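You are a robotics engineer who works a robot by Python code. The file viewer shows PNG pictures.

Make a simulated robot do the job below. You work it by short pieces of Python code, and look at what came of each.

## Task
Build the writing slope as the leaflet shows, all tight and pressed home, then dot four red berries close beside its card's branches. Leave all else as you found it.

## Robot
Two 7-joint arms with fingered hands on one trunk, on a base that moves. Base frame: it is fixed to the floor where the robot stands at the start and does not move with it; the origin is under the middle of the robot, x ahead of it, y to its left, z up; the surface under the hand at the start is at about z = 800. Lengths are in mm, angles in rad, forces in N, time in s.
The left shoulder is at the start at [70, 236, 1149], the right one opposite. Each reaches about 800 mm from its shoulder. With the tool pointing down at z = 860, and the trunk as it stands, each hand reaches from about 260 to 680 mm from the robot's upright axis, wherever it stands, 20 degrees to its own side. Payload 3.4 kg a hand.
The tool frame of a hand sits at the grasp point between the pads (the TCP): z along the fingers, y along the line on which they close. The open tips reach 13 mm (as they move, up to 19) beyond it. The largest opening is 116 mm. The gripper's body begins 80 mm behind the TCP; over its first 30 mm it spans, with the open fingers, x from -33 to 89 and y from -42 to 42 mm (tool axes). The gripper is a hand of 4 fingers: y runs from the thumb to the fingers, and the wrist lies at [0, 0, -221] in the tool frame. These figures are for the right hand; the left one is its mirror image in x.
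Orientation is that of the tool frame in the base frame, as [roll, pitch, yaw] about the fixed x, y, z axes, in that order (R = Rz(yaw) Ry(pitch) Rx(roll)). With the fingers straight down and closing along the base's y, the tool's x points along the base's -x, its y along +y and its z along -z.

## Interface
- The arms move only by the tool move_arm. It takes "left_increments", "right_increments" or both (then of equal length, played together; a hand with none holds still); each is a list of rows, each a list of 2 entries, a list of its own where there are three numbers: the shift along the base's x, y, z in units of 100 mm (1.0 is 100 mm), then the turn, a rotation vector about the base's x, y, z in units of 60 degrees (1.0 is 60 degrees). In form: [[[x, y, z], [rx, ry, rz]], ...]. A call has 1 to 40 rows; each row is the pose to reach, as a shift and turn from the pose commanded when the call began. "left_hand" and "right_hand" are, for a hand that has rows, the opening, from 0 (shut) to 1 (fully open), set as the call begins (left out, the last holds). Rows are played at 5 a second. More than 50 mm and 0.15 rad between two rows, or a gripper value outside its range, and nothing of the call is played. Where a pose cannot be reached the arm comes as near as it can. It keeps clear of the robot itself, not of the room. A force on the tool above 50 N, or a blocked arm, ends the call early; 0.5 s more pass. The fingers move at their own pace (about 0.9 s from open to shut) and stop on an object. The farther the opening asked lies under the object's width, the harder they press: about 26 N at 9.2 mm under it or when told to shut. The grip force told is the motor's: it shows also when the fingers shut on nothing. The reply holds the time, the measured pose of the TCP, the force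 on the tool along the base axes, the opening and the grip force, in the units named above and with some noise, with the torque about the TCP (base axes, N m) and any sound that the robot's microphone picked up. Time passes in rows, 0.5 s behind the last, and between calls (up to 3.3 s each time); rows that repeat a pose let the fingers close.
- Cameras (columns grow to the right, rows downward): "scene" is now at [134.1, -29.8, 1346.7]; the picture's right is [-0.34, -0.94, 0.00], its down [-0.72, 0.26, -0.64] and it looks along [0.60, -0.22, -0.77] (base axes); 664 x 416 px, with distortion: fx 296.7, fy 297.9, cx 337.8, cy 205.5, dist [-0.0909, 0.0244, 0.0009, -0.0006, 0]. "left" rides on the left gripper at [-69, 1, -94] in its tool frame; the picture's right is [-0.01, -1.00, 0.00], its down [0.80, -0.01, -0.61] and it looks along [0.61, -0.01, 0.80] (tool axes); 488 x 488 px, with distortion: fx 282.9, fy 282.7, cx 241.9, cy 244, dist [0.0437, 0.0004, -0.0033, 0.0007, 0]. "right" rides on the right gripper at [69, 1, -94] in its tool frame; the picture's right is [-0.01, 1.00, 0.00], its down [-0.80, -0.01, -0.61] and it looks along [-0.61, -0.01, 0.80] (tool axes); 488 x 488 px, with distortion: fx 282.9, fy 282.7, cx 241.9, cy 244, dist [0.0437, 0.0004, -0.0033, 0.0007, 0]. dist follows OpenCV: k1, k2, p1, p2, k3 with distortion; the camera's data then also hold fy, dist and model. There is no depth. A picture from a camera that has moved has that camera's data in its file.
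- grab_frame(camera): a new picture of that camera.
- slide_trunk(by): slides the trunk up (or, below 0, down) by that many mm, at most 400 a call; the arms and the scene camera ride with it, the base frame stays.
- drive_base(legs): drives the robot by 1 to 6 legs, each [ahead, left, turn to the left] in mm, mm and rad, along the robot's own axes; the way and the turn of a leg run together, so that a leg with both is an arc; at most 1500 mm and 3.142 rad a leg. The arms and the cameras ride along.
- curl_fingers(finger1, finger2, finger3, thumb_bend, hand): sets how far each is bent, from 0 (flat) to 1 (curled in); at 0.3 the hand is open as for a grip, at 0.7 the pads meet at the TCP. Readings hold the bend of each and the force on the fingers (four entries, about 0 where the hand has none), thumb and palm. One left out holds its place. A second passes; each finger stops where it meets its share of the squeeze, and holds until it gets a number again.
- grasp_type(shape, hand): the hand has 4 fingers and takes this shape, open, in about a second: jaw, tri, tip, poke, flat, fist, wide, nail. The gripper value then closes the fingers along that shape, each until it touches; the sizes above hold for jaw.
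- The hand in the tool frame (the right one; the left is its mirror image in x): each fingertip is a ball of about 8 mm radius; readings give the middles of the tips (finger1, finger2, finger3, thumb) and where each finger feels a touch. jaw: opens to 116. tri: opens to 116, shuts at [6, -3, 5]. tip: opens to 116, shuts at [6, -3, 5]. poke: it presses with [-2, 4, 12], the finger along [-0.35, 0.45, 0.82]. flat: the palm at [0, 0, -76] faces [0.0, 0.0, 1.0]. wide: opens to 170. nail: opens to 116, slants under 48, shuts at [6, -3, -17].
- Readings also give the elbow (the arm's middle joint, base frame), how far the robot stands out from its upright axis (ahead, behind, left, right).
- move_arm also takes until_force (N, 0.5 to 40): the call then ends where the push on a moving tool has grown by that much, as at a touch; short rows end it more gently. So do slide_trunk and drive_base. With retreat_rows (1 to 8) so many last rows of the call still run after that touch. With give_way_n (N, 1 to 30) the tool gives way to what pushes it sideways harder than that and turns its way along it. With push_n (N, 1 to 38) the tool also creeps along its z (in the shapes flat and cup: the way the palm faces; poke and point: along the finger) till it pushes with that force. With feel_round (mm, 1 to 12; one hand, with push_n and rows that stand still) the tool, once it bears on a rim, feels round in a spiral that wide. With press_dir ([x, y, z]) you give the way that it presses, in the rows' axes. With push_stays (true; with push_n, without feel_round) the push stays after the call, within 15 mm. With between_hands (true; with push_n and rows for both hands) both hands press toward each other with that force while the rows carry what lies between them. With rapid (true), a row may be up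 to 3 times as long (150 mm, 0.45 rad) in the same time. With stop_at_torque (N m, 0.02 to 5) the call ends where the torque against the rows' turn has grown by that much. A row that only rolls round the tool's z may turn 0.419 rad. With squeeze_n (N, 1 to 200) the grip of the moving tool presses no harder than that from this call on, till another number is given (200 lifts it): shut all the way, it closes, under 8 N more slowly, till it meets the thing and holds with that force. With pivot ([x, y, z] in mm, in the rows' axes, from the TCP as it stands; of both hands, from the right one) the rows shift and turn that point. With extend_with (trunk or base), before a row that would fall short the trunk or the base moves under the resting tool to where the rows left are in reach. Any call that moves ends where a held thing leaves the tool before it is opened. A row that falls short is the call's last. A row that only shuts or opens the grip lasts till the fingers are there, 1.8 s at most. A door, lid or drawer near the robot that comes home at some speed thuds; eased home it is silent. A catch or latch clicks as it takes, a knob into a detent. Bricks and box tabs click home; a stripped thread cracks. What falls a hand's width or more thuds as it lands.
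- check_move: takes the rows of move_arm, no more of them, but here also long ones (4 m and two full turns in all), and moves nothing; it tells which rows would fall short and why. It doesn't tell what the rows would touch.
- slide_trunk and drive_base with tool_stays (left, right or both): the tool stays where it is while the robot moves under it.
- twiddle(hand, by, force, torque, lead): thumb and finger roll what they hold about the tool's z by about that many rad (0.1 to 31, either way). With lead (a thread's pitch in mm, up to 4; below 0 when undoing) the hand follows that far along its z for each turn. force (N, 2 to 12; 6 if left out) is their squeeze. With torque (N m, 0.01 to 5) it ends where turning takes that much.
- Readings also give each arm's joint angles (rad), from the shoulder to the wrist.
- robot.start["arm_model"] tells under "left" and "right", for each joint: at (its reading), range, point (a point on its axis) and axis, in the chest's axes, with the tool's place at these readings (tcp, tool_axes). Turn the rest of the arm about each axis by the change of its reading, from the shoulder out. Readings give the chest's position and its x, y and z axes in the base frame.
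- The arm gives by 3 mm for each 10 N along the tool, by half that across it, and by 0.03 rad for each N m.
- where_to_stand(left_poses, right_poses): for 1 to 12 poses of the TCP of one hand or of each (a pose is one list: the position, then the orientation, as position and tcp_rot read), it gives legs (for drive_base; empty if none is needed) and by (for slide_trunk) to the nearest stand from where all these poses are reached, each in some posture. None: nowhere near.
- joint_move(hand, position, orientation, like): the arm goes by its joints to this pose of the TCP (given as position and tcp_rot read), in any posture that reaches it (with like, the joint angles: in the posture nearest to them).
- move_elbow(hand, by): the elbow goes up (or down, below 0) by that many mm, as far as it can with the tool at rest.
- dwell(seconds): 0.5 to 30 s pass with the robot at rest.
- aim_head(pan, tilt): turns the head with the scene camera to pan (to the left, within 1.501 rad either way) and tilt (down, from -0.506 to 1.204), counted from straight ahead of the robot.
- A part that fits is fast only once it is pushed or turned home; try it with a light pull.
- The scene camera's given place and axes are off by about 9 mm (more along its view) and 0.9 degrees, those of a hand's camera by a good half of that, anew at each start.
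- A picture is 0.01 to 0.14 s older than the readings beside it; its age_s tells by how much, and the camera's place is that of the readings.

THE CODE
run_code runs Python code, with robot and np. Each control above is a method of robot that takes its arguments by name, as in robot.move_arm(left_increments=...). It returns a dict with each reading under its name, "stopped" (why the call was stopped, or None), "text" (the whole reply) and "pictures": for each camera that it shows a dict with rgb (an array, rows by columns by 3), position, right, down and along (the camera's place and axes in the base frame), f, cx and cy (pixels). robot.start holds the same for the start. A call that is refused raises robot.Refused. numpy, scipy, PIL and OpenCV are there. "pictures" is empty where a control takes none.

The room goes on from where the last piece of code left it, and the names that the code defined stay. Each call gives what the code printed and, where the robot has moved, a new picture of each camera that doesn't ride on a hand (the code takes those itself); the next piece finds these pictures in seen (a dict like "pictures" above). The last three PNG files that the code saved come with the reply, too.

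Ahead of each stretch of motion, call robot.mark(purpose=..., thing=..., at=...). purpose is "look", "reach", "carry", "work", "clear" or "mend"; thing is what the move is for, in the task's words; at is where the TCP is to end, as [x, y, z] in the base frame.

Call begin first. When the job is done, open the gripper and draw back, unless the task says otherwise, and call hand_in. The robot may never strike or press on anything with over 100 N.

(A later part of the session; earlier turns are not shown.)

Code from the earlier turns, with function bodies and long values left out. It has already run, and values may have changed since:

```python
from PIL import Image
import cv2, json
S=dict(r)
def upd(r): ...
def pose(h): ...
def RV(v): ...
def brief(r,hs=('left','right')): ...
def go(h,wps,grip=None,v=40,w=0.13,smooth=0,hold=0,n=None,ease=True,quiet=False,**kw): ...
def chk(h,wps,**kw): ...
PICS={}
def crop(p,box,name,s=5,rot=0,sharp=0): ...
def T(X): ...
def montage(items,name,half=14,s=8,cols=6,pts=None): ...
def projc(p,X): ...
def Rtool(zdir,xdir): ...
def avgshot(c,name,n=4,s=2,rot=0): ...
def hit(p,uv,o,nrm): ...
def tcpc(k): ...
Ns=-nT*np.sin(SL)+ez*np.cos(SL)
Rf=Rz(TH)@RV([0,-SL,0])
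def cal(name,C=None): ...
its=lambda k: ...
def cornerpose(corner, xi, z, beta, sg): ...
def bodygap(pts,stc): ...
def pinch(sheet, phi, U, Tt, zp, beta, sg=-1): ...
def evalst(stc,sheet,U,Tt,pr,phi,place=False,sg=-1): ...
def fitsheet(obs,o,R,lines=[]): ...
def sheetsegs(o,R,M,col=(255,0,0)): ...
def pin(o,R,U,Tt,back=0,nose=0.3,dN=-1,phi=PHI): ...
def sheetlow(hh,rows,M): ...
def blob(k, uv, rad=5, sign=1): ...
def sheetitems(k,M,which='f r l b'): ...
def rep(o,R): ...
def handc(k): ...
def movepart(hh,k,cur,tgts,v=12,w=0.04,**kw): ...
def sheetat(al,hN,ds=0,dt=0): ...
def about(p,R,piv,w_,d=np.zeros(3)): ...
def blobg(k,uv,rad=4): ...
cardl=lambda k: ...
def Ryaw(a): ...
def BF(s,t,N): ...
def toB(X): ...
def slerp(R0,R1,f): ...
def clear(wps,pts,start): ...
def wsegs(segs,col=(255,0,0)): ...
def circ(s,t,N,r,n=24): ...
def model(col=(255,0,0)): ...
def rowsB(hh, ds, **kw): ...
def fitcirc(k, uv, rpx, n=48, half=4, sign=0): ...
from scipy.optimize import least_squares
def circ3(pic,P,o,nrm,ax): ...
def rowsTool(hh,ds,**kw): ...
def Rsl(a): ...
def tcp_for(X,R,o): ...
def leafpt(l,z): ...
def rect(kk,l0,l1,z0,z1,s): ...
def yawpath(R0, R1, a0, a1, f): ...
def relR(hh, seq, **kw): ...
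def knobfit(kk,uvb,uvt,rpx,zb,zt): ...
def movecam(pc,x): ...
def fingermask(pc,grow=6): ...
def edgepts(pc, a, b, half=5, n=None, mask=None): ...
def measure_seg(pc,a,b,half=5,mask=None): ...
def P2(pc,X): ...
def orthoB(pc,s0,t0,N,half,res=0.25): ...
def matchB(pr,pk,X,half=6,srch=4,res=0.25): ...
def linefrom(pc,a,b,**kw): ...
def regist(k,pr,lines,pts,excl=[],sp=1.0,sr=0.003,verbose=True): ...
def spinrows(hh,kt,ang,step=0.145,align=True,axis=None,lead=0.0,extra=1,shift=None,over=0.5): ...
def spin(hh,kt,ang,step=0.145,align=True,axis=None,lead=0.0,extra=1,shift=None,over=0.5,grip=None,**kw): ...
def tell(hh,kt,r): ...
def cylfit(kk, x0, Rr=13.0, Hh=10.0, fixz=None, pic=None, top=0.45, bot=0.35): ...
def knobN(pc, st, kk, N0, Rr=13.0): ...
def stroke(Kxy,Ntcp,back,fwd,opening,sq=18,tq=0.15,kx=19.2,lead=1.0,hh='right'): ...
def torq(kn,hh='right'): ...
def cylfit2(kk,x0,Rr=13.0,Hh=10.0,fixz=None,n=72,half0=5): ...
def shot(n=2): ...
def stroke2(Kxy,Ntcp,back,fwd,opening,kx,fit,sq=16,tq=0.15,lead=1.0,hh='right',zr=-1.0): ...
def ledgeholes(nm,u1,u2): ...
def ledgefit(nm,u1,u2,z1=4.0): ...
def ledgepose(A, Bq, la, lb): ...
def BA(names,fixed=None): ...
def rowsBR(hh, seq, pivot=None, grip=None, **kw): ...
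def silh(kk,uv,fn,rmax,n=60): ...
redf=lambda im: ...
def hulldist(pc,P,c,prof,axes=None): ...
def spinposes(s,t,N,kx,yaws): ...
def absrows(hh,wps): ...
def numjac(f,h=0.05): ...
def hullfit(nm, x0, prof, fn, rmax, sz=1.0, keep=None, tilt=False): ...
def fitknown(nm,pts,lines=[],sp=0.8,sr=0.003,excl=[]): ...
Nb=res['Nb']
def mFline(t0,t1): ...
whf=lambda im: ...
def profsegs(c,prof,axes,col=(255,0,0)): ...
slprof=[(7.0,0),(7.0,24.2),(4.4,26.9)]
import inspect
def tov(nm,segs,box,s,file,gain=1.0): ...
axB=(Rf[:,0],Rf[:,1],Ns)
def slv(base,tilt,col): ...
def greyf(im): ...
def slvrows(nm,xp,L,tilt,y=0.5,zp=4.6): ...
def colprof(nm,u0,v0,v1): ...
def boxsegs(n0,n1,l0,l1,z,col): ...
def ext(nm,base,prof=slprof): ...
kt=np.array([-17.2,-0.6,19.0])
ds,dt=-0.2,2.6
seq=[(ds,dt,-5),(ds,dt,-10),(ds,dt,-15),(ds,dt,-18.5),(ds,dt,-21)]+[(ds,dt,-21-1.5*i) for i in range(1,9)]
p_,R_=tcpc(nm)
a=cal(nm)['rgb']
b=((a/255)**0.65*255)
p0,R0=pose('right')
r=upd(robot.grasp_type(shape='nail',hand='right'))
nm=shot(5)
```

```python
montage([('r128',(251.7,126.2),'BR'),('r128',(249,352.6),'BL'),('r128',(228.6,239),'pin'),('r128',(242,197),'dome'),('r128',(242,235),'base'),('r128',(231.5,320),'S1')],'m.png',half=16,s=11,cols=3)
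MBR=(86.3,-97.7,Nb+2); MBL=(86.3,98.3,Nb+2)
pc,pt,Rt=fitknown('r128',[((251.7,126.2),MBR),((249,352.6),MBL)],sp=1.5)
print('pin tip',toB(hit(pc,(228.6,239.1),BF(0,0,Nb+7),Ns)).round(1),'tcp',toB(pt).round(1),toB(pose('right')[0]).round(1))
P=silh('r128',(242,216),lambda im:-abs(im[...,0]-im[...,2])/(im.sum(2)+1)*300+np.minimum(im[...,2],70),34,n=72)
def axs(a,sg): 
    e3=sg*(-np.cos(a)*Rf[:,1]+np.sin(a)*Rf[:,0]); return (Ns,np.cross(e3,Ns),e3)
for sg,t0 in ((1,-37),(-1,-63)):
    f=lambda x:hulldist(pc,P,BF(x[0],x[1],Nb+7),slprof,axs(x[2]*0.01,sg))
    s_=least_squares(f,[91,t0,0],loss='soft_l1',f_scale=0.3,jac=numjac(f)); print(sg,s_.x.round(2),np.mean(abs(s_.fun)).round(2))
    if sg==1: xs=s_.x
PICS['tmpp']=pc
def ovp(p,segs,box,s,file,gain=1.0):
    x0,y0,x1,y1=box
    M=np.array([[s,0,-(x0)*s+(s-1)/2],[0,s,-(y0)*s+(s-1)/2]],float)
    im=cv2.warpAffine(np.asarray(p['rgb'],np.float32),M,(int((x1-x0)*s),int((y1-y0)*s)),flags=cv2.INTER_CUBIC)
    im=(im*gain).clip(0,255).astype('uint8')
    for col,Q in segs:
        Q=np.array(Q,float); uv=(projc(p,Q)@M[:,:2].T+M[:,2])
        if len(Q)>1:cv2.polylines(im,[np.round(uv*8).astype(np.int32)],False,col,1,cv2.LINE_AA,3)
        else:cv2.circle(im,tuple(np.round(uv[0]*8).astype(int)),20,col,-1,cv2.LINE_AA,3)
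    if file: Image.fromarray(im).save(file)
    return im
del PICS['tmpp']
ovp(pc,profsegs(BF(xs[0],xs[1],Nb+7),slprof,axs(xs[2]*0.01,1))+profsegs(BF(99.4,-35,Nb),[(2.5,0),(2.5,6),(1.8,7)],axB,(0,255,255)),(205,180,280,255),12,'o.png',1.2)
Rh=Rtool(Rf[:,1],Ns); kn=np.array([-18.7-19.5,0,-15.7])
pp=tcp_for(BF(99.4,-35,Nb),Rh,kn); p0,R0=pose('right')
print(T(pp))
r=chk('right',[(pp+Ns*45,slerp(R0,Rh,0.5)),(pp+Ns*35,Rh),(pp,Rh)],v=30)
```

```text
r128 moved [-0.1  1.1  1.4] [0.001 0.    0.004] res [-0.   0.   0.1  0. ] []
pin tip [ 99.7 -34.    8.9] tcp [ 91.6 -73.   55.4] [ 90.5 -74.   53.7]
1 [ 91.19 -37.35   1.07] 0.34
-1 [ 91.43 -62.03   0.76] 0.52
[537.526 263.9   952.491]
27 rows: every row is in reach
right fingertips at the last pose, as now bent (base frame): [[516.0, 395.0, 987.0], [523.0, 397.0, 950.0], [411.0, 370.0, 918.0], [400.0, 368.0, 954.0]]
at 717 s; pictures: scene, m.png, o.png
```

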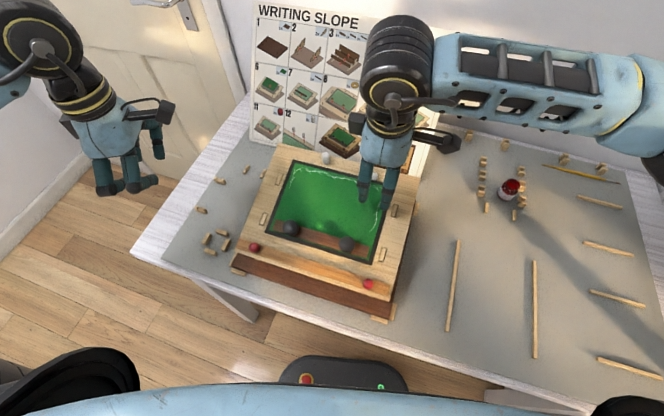

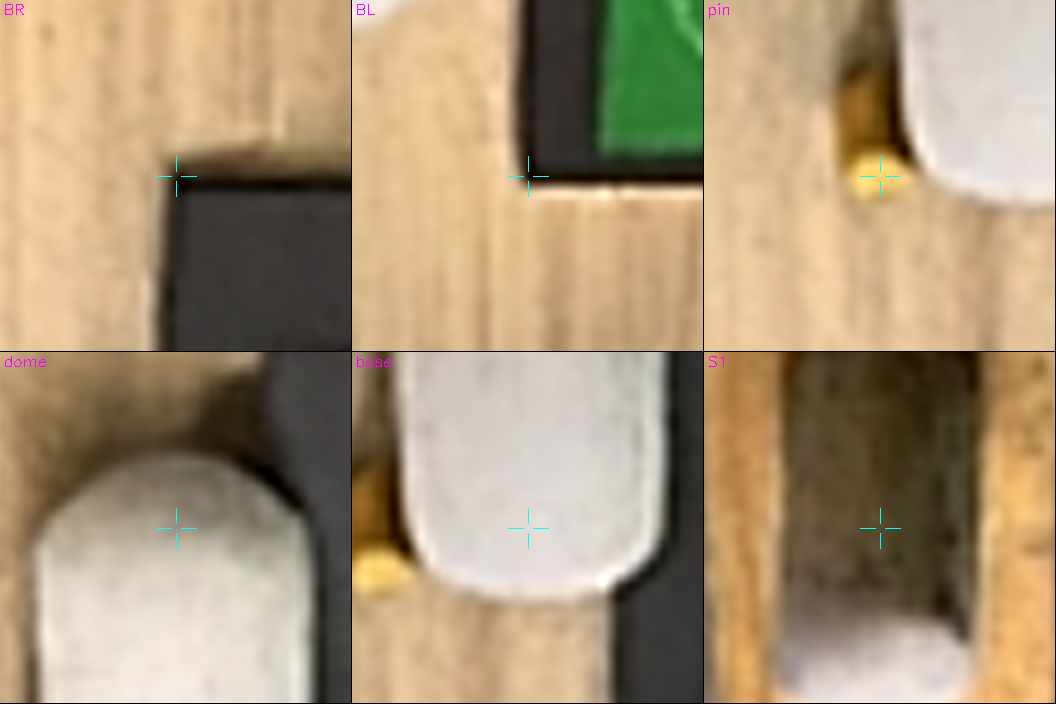

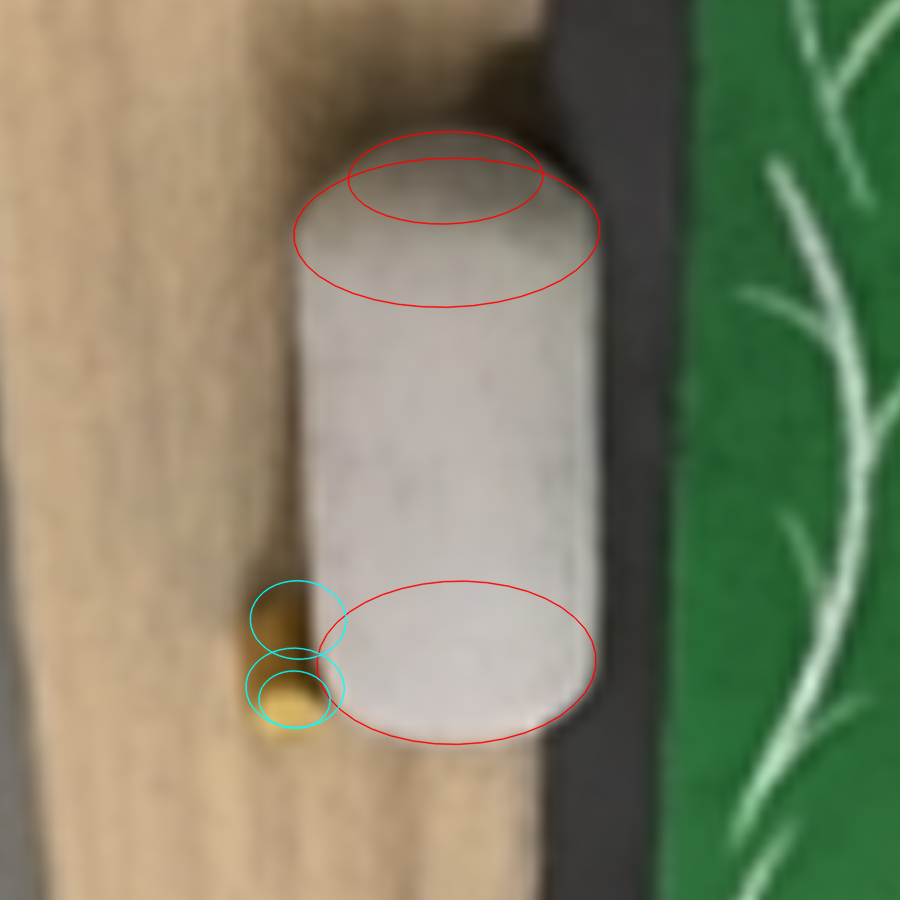

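```python
kn=np.array([-18.7,0,-14.7])
Rg=RV(Rf[:,1]*np.radians(9))@Rsl(-90)
Xg=BF(91.3,-37.5-18.8,Nb+7)
p0,R0=pose('right')
pg=tcp_for(Xg,Rg,kn)+(p0-pt)
robot.mark(purpose='mend',thing='tipped white sleeve',at=[float(v) for v in pg])
r=go('right',[(pg-Rg[:,2]*40,Rg),(pg-Rg[:,2]*22,Rg)],grip=0.215,v=8,w=0.04,hold=2)
print(S['right_fingertips'])
nm=shot(5); print(nm); crop(cal(nm),(180,190,310,320),'c.png',s=7)
```

```text
right p [476.7, 322.1, 926.3] rot [-3.036, 0.001, -1.343] F [0.2, -0.7, -0.6] M [0.04, 0.0, 0.01] open 23.9 grip 0.0 
   ff [0.0, 0.0, 0.0, 0.0, 0.0, 0.0] q [1.564, 0.421, -1.571, 1.756, -1.684, 1.567, 1.56] elb [489.0, 11.4, 1148.5]
  > left_mean force: [0.05, -0.28, -0.07]
  > right_mean force: [-0.25, 0.05, -0.35]
  > right joints allow a turn about the tool's z of: [1.396, -4.538]
[[19.3, 19.8, -17.3], [-18.4, 20.0, -16.3], [-18.9, -19.5, -17.0], [18.8, -19.6, -16.6]]
r129
at 719 s; pictures: scene, r129.png, c.png
```

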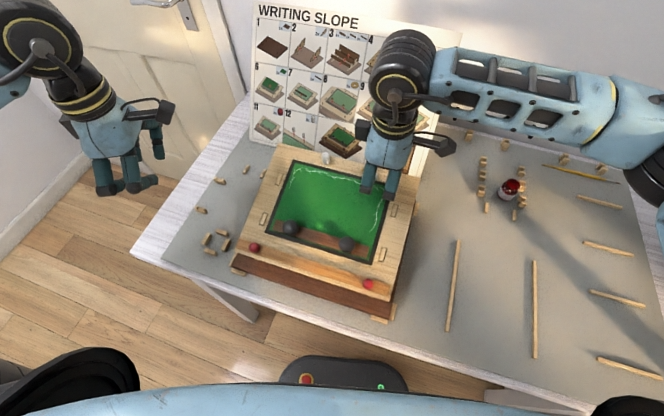

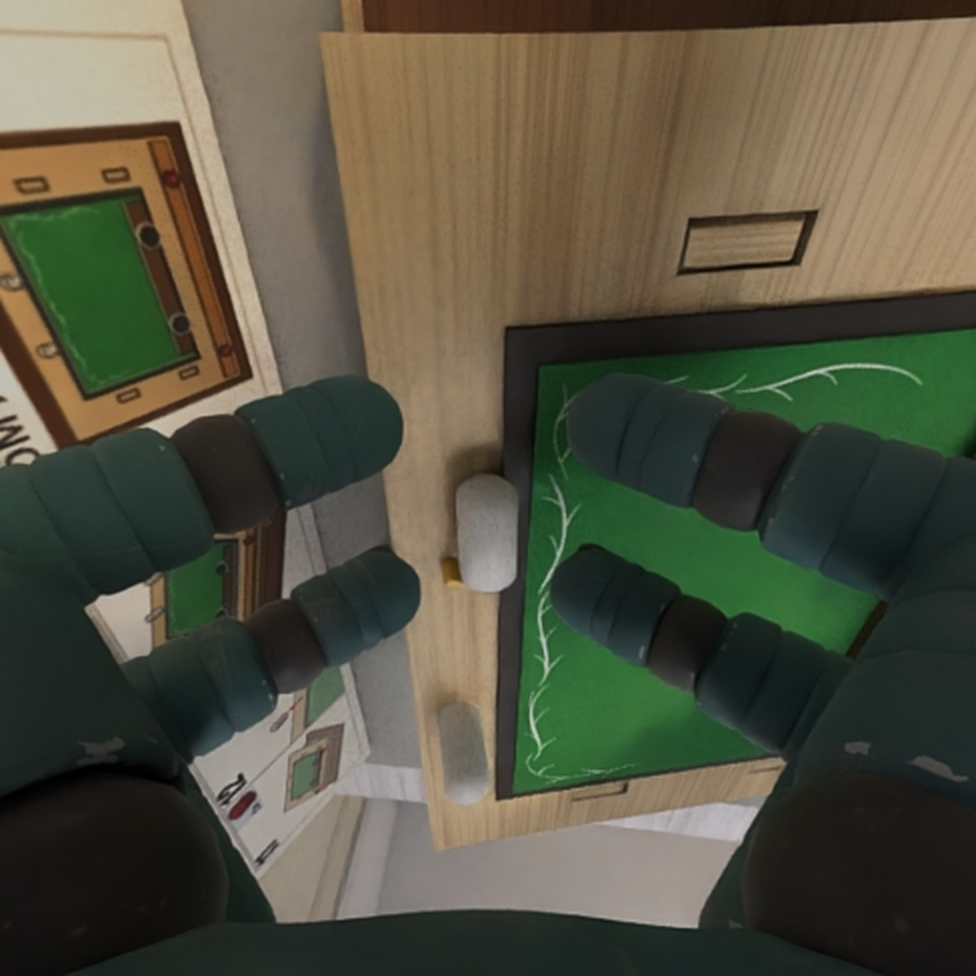

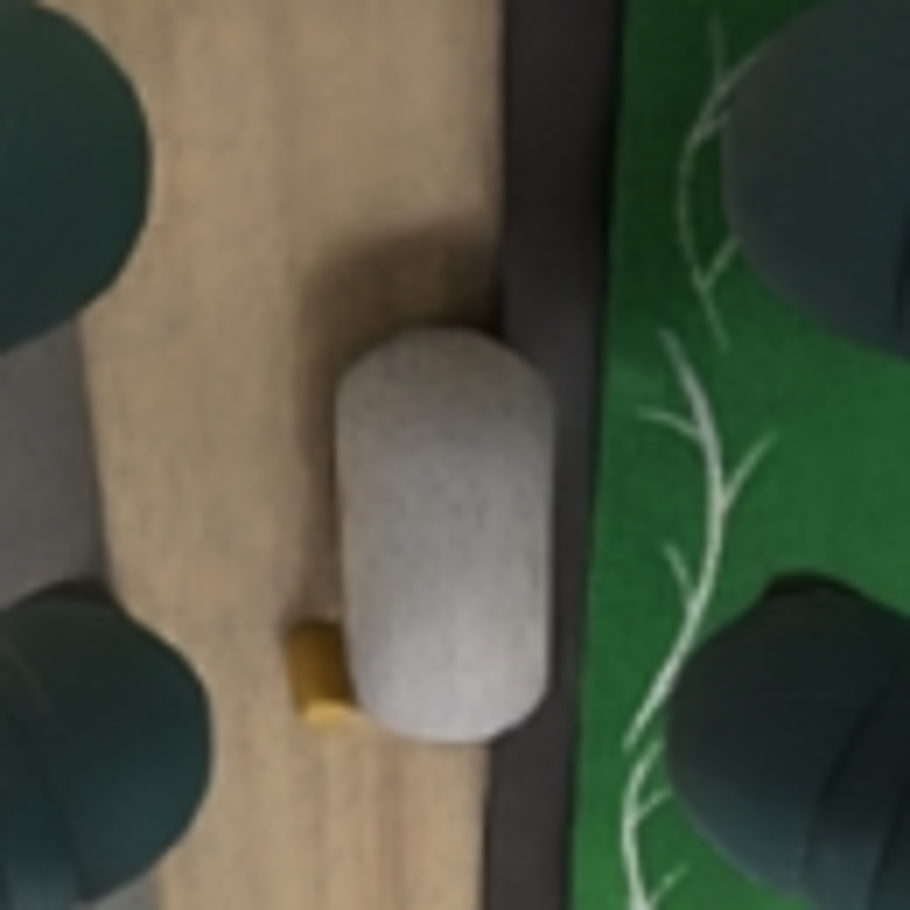

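```python
montage([('r129',(252.3,163.2),'BR'),('r129',(248.3,399.8),'BL'),('r129',(226.6,291),'pin')],'m.png',half=12,s=14,cols=3)
pc,pt,Rt=fitknown('r129',[((252.3,163.2),MBR),((248.3,399.8),MBL)],sp=1.5)
def greyb(im): return -abs(im[...,0]-im[...,2])/(im.sum(2)+1)*300+np.minimum(im[...,2],70)
P=silh('r129',(243.4,266),greyb,37,n=72)
f=lambda x:hulldist(pc,P,BF(x[0],x[1],Nb+7),slprof,axs(x[2]*0.01,1))
s_=least_squares(f,[91,-37,0],loss='soft_l1',f_scale=0.3,jac=numjac(f)); xs=s_.x; print(xs.round(2),np.mean(abs(s_.fun)).round(2))
print('base in tool',(Rt.T@(BF(xs[0],xs[1],Nb+7)-pt)).round(1),'pin tip',toB(hit(pc,(226.6,291),BF(0,0,Nb+7),Ns)).round(1))
ovp(pc,profsegs(BF(xs[0],xs[1],Nb+7),slprof,axs(xs[2]*0.01,1))+profsegs(BF(99.4,-34.5,Nb),[(2.5,0),(2.5,6),(1.8,7)],axB,(0,255,255)),(205,228,280,303),12,'o.png',1.2)
```

```text
r129 moved [0.4 0.5 0.6] [ 0.001  0.    -0.   ] res [ 0.  0. -0.  0.] []
[ 90.44 -37.66   1.74] 0.77
base in tool [-37.6   0.6   6.4] pin tip [ 99.1 -35.    8.9]
at 719 s; pictures: m.png, o.png
```

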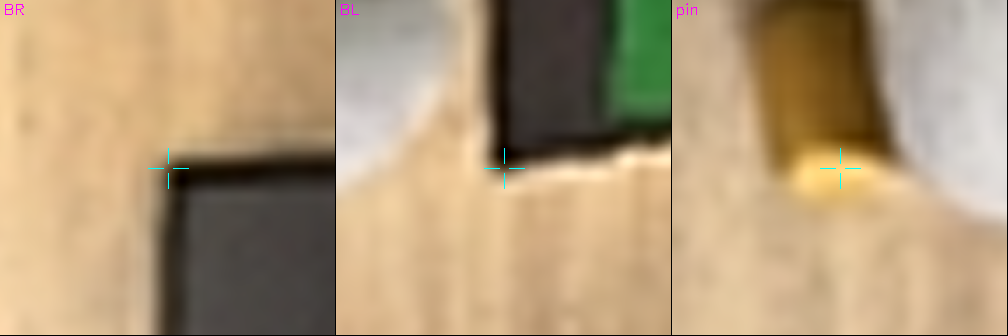

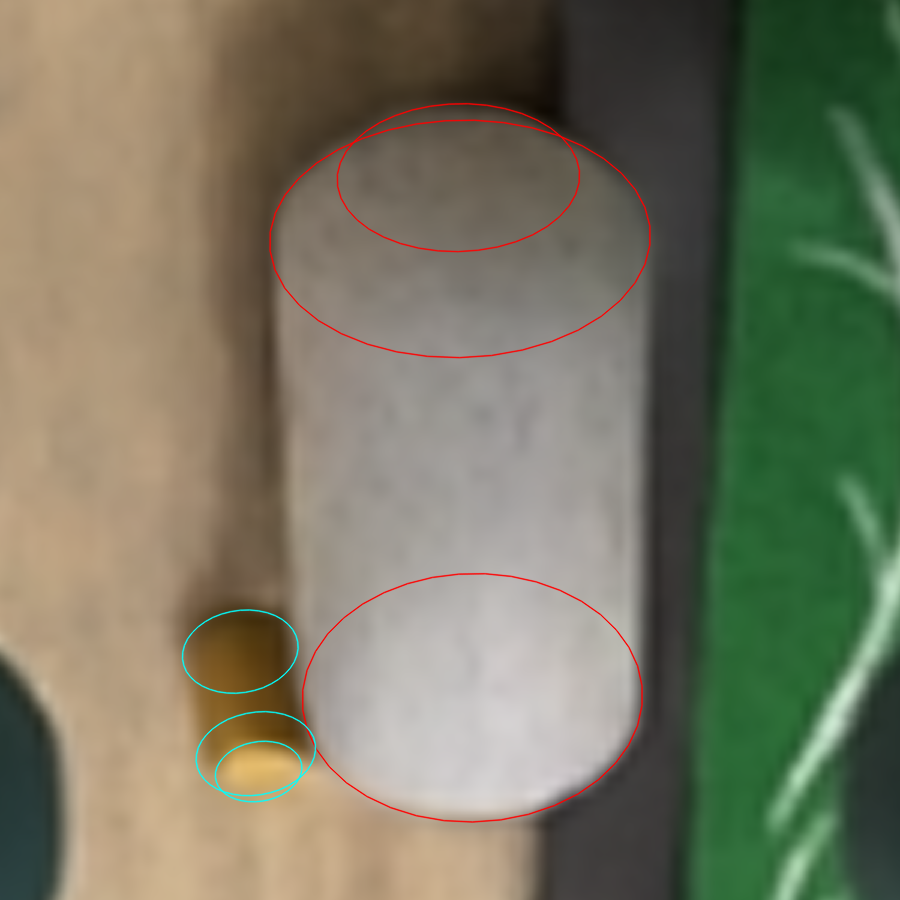

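```python
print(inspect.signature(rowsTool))
r=rowsTool('right',[(0,0.3,5),(0,0.3,10),(0,0.3,14.5),(0,0.3,17.5),(0,0.3,19),(0,0.3,20),(0,0.3,21),(0,0.3,22),(0,0.3,23),(0,0.3,24),(0,0.3,25)],until_force=2)
p,R=pose('right'); print(toB(p+R@kn).round(1),S.get('right_touch'))
nm=shot(4); print(nm); crop(cal(nm),(180,230,310,360),'c.png',s=7)
```

```text
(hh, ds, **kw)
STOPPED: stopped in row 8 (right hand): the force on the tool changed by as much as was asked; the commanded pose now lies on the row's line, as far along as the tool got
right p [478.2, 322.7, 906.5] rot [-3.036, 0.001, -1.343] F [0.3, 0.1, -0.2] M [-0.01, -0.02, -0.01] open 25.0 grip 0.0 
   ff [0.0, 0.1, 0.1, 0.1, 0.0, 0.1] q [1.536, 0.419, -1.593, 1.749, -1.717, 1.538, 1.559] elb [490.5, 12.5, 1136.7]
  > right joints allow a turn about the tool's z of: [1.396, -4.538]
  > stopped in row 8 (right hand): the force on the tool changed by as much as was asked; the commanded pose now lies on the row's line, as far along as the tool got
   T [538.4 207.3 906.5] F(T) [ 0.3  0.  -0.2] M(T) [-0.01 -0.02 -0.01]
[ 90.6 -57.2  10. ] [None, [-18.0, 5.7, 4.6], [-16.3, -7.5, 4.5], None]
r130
at 721 s; pictures: scene, r130.png, c.png
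```

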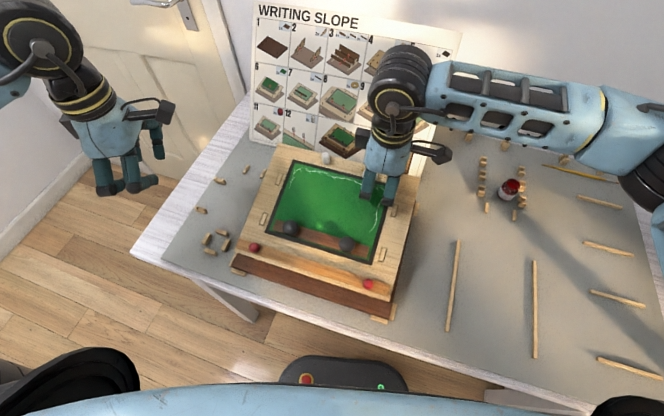

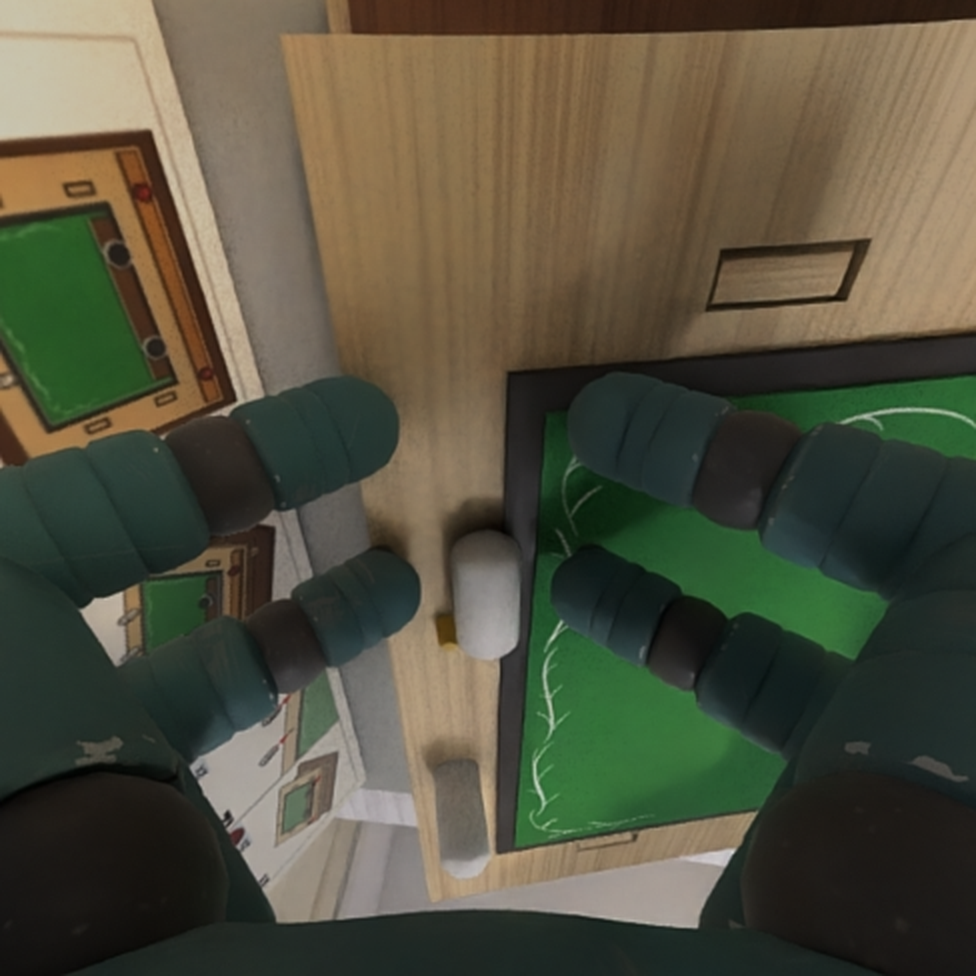

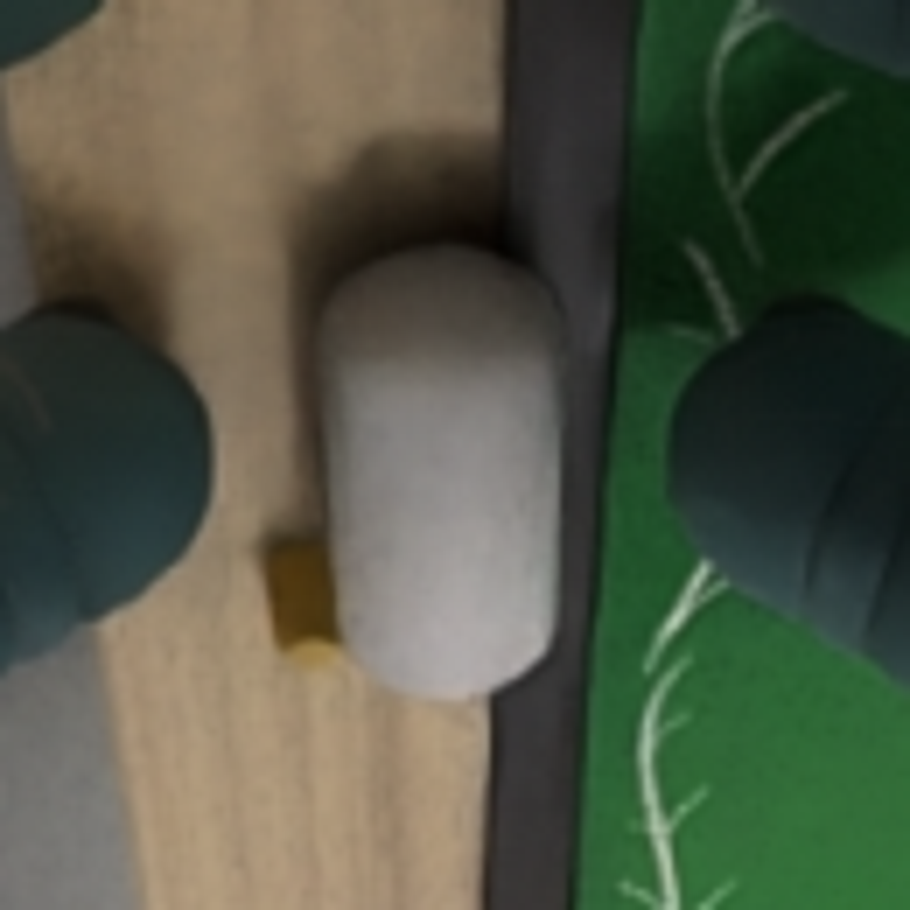

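```python
pc0,pt0,Rt0=fitknown('r130',[((254.2,185.5),MBR),((248,426),MBL)],sp=1.5)
print('before: base in tool',(Rt0.T@(BF(90.9,-37.7,Nb+7)-pt0)).round(1))
r=rowsTool('right',[(0,0,0)]*7,grip=0.0,squeeze_n=7,push_n=2.5)
p,R=pose('right'); print(toB(p+R@kn).round(1),S.get('right_touch'),S['right_fingertips'])
nm=shot(4); print(nm); crop(cal(nm),(180,230,310,360),'c.png',s=7)
```

```text
r130 moved [1.1 0.9 0.6] [ 0.001 -0.     0.003] res [-0.   0.   0.1  0. ] []
before: base in tool [-37.9   0.  -11.7]
right p [479.0, 320.9, 907.9] rot [-3.035, 0.0, -1.339] F [-0.9, 0.4, 3.4] M [0.04, 0.04, 0.02] open 2.4 grip 7.1 
   ff [0.1, 7.0, 7.1, 0.0, 0.1, 0.0] q [1.532, 0.421, -1.595, 1.749, -1.719, 1.534, 1.557] elb [490.5, 12.5, 1136.7]
  > left_mean force: [0.1, -0.02, -0.19]
  > right_mean force: [-0.42, -0.16, 2.3]
  > right_touch: [-, [-19.3, 5.4, -15.6], [-18.1, -6.0, -14.9], -]
  > right joints allow a turn about the tool's z of: [1.396, -4.538]
   T [538.7 205.4 907.9] F(T) [-0.8  0.6  3.4] M(T) [0.05 0.03 0.02]
[ 91.2 -59.1  11.3] [None, [-19.3, 5.4, -15.6], [-18.1, -6.0, -14.9], None] [[19.4, 5.6, -19.3], [-18.7, 10.9, -18.3], [-18.5, -11.0, -17.9], [19.1, -6.2, -19.0]]
r131
at 724 s; pictures: scene, r131.png, c.png
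```

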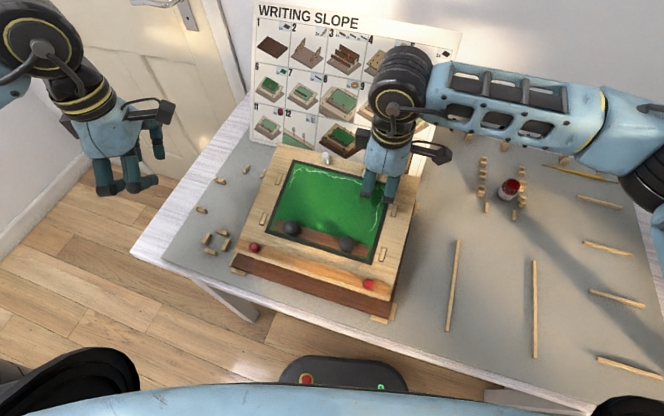

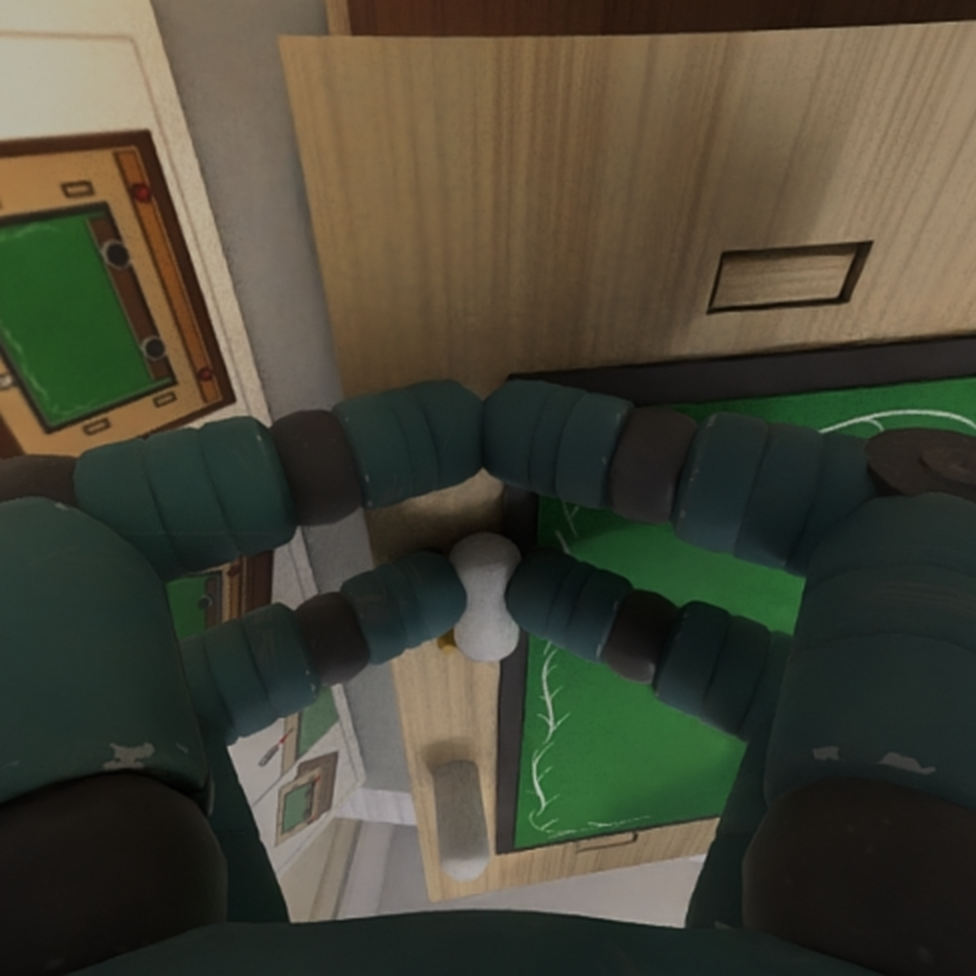

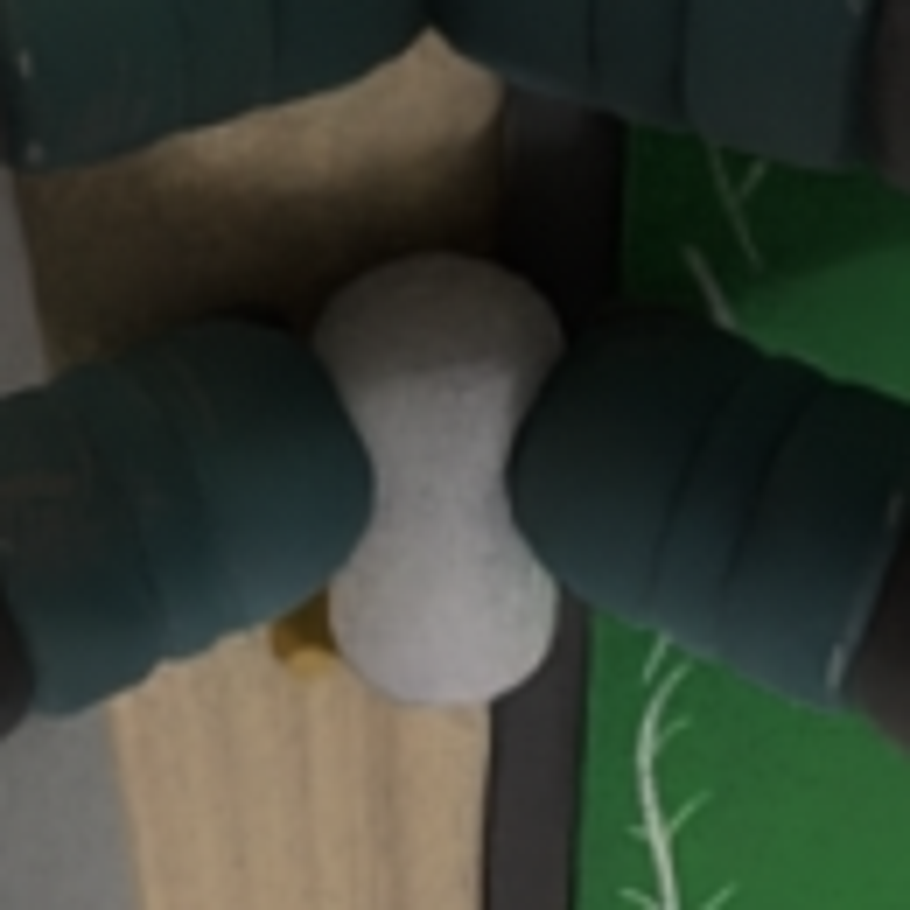

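```python
r=rowsTool('right',[(0,0,-2),(0,0,-4),(0,0,-6),(0,0,-6)])
print(S.get('right_touch'),S['right_fingertips'])
nm=shot(4); print(nm); crop(cal(nm),(180,230,310,360),'c.png',s=7)
for k in ('r131',nm): print(k,colprof(k,243,263,270),'\n   ',colprof(k,243,327,334))
```

```text
right p [479.3, 321.7, 912.9] rot [-3.035, 0.0, -1.341] F [0.2, 0.0, 0.4] M [0.04, 0.03, -0.01] open 0.5 grip 7.5 
   ff [0.0, 4.6, 4.4, 0.1, 0.1, 0.0] q [1.541, 0.419, -1.587, 1.749, -1.71, 1.545, 1.557] elb [490.3, 11.8, 1142.4]
  > right_touch: [-, [-18.2, 5.4, -9.9], [-18.3, -5.6, -9.8], -]
  > right joints allow a turn about the tool's z of: [1.396, -4.538]
   T [539.2 206.1 912.9] F(T) [ 0.2 -0.   0.4] M(T) [ 0.05  0.02 -0.01]
[None, [-18.2, 5.4, -9.9], [-18.3, -5.6, -9.8], None] [[19.4, 5.6, -19.3], [-18.8, 9.7, -18.0], [-19.4, -9.3, -17.5], [19.1, -6.2, -19.0]]
r132
r131 [(263, (19, 15, 8)), (264, (16, 12, 6)), (265, (17, 14, 8)), (266, (31, 27, 22)), (267, (40, 36, 31)), (268, (41, 37, 31)), (269, (41, 37, 31))] 
    [(327, (153, 149, 149)), (328, (155, 150, 150)), (329, (158, 151, 149)), (330, (150, 141, 133)), (331, (149, 136, 121)), (332, (154, 137, 116)), (333, (159, 140, 116))]
r132 [(263, (57, 50, 43)), (264, (59, 53, 45)), (265, (60, 54, 46)), (266, (61, 55, 47)), (267, (61, 55, 48)), (268, (62, 56, 49)), (269, (63, 57, 50))] 
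    [(327, (163, 142, 115)), (328, (165, 143, 116)), (329, (166, 145, 118)), (330, (164, 143, 116)), (331, (162, 142, 115)), (332, (161, 141, 115)), (333, (163, 143, 116))]
at 725 s; pictures: scene, r132.png, c.png
```

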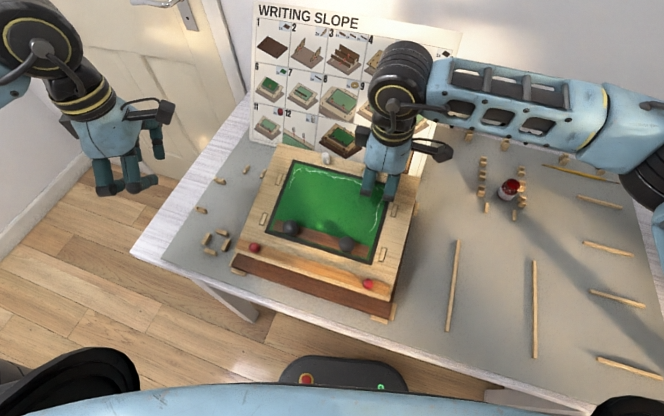

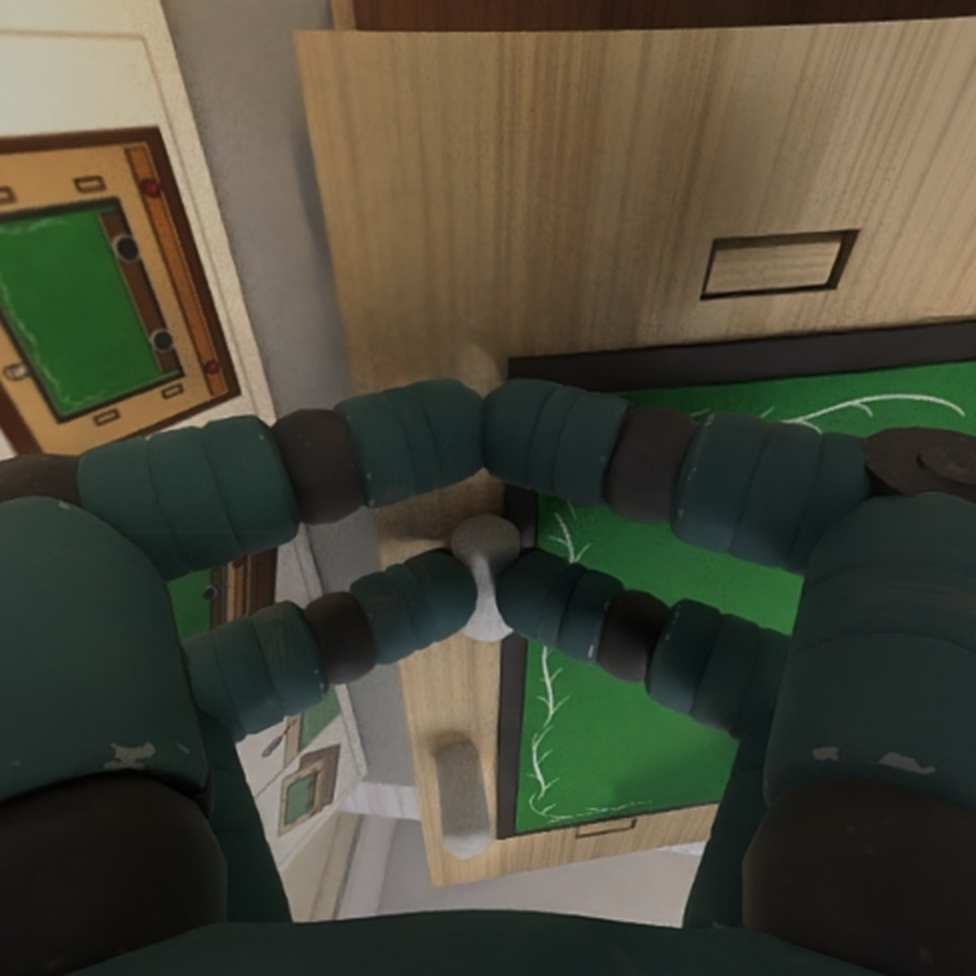

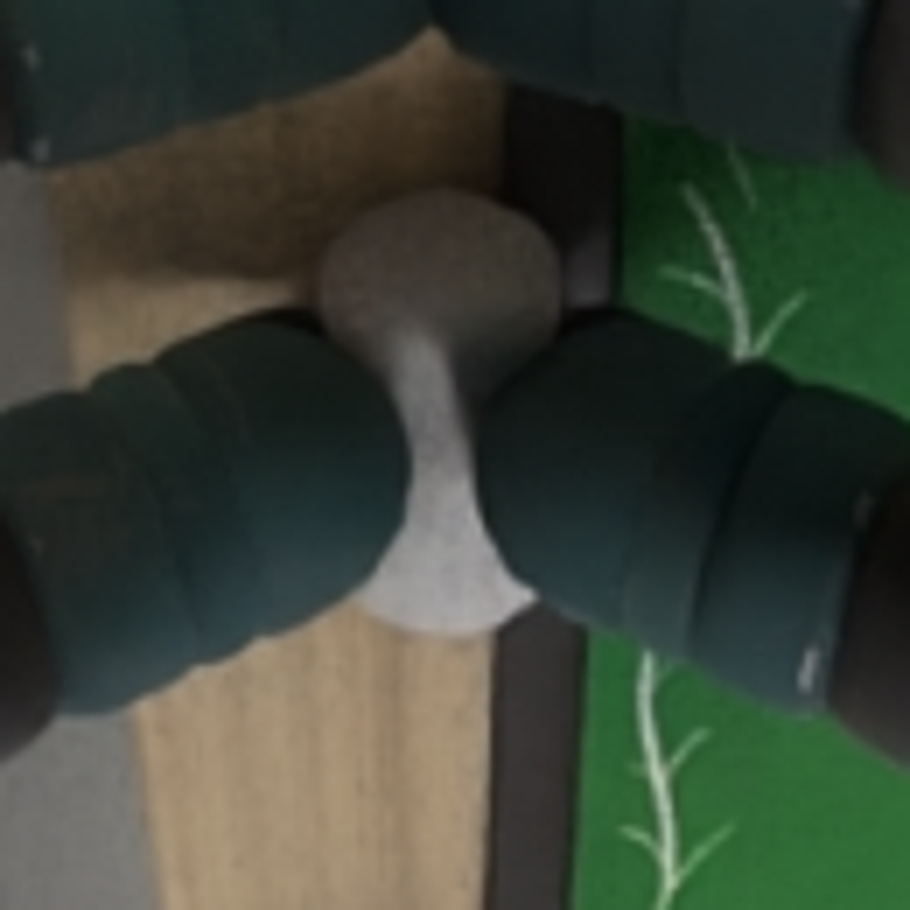

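```python
r=rowsBR('right',[(0,0,0,0,-0.015,0),(0,0.4,-1,0,-0.03,0),(0,0.4,-3,0,-0.03,0),(0,0.4,-5,0,-0.03,0)],pivot=kn,grip=0.11)
print(S['right_fingertips'])
r=rowsBR('right',[(0,0,0)]*7,pivot=kn,push_n=3.5)
print(S.get('right_touch'),S['right_fingertips'],[l for l in r['text'].split('\n') if 'right_touch' in l or 'right_mean' in l])
nm=shot(4); print(nm); crop(cal(nm),(180,230,310,360),'c.png',s=7)
for k in (nm,): print(k,colprof(k,243,266,276),'\n   ',colprof(k,243,329,340))
```

```text
t 726 yaw -90 q7 1.581 at [ 90.8 -57.6  11.1] F [ 0.7  0.  -0.5] Mk [-0.011  0.005  0.04 ] ff [0.1, 0.0, 0.0, 0.1, 0.1, 0.1] open 12.6 None
[[18.2, 14.6, -16.5], [-19.3, 14.3, -17.9], [-18.6, -14.9, -17.5], [19.3, -13.2, -17.5]]
t 728 yaw -90 q7 1.58 at [ 92.3 -57.5   8.6] F [ 1.3 -0.   4.3] Mk [-0.113 -0.033  0.043] ff [1.0, 1.0, 0.7, 0.1, 1.7, 0.0] open 12.7 None
[[13.9, 10.8, -9.1], [-18.1, 10.7, -8.9], [-16.9, -10.1, -11.0], [21.0, -11.4, -9.2]] [[18.9, 13.6, -18.5], [-19.3, 14.3, -17.9], [-18.6, -14.9, -17.5], [18.8, -14.1, -17.7]] ['right_mean force: [-0.23, -0.29, 2.56]', 'right_touch: [[13.9, 10.8, -9.1], [-18.1, 10.7, -8.9], [-16.9, -10.1, -11.0], [21.0, -11.4, -9.2]]']
r133
r133 [(266, (18, 15, 9)), (267, (21, 18, 12)), (268, (36, 32, 27)), (269, (41, 37, 31)), (270, (45, 40, 34)), (271, (49, 44, 38)), (272, (53, 48, 41)), (273, (59, 53, 45)), (274, (61, 56, 48)), (275, (62, 58, 50))] 
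    [(329, (171, 166, 166)), (330, (170, 166, 165)), (331, (173, 167, 165)), (332, (175, 166, 158)), (333, (169, 154, 138)), (334, (166, 147, 124)), (335, (170, 148, 121)), (336, (173, 151, 122)), (337, (170, 147, 119)), (338, (172, 149, 120)), (339, (171, 148, 120))]
at 728 s; pictures: scene, r133.png, c.png
```

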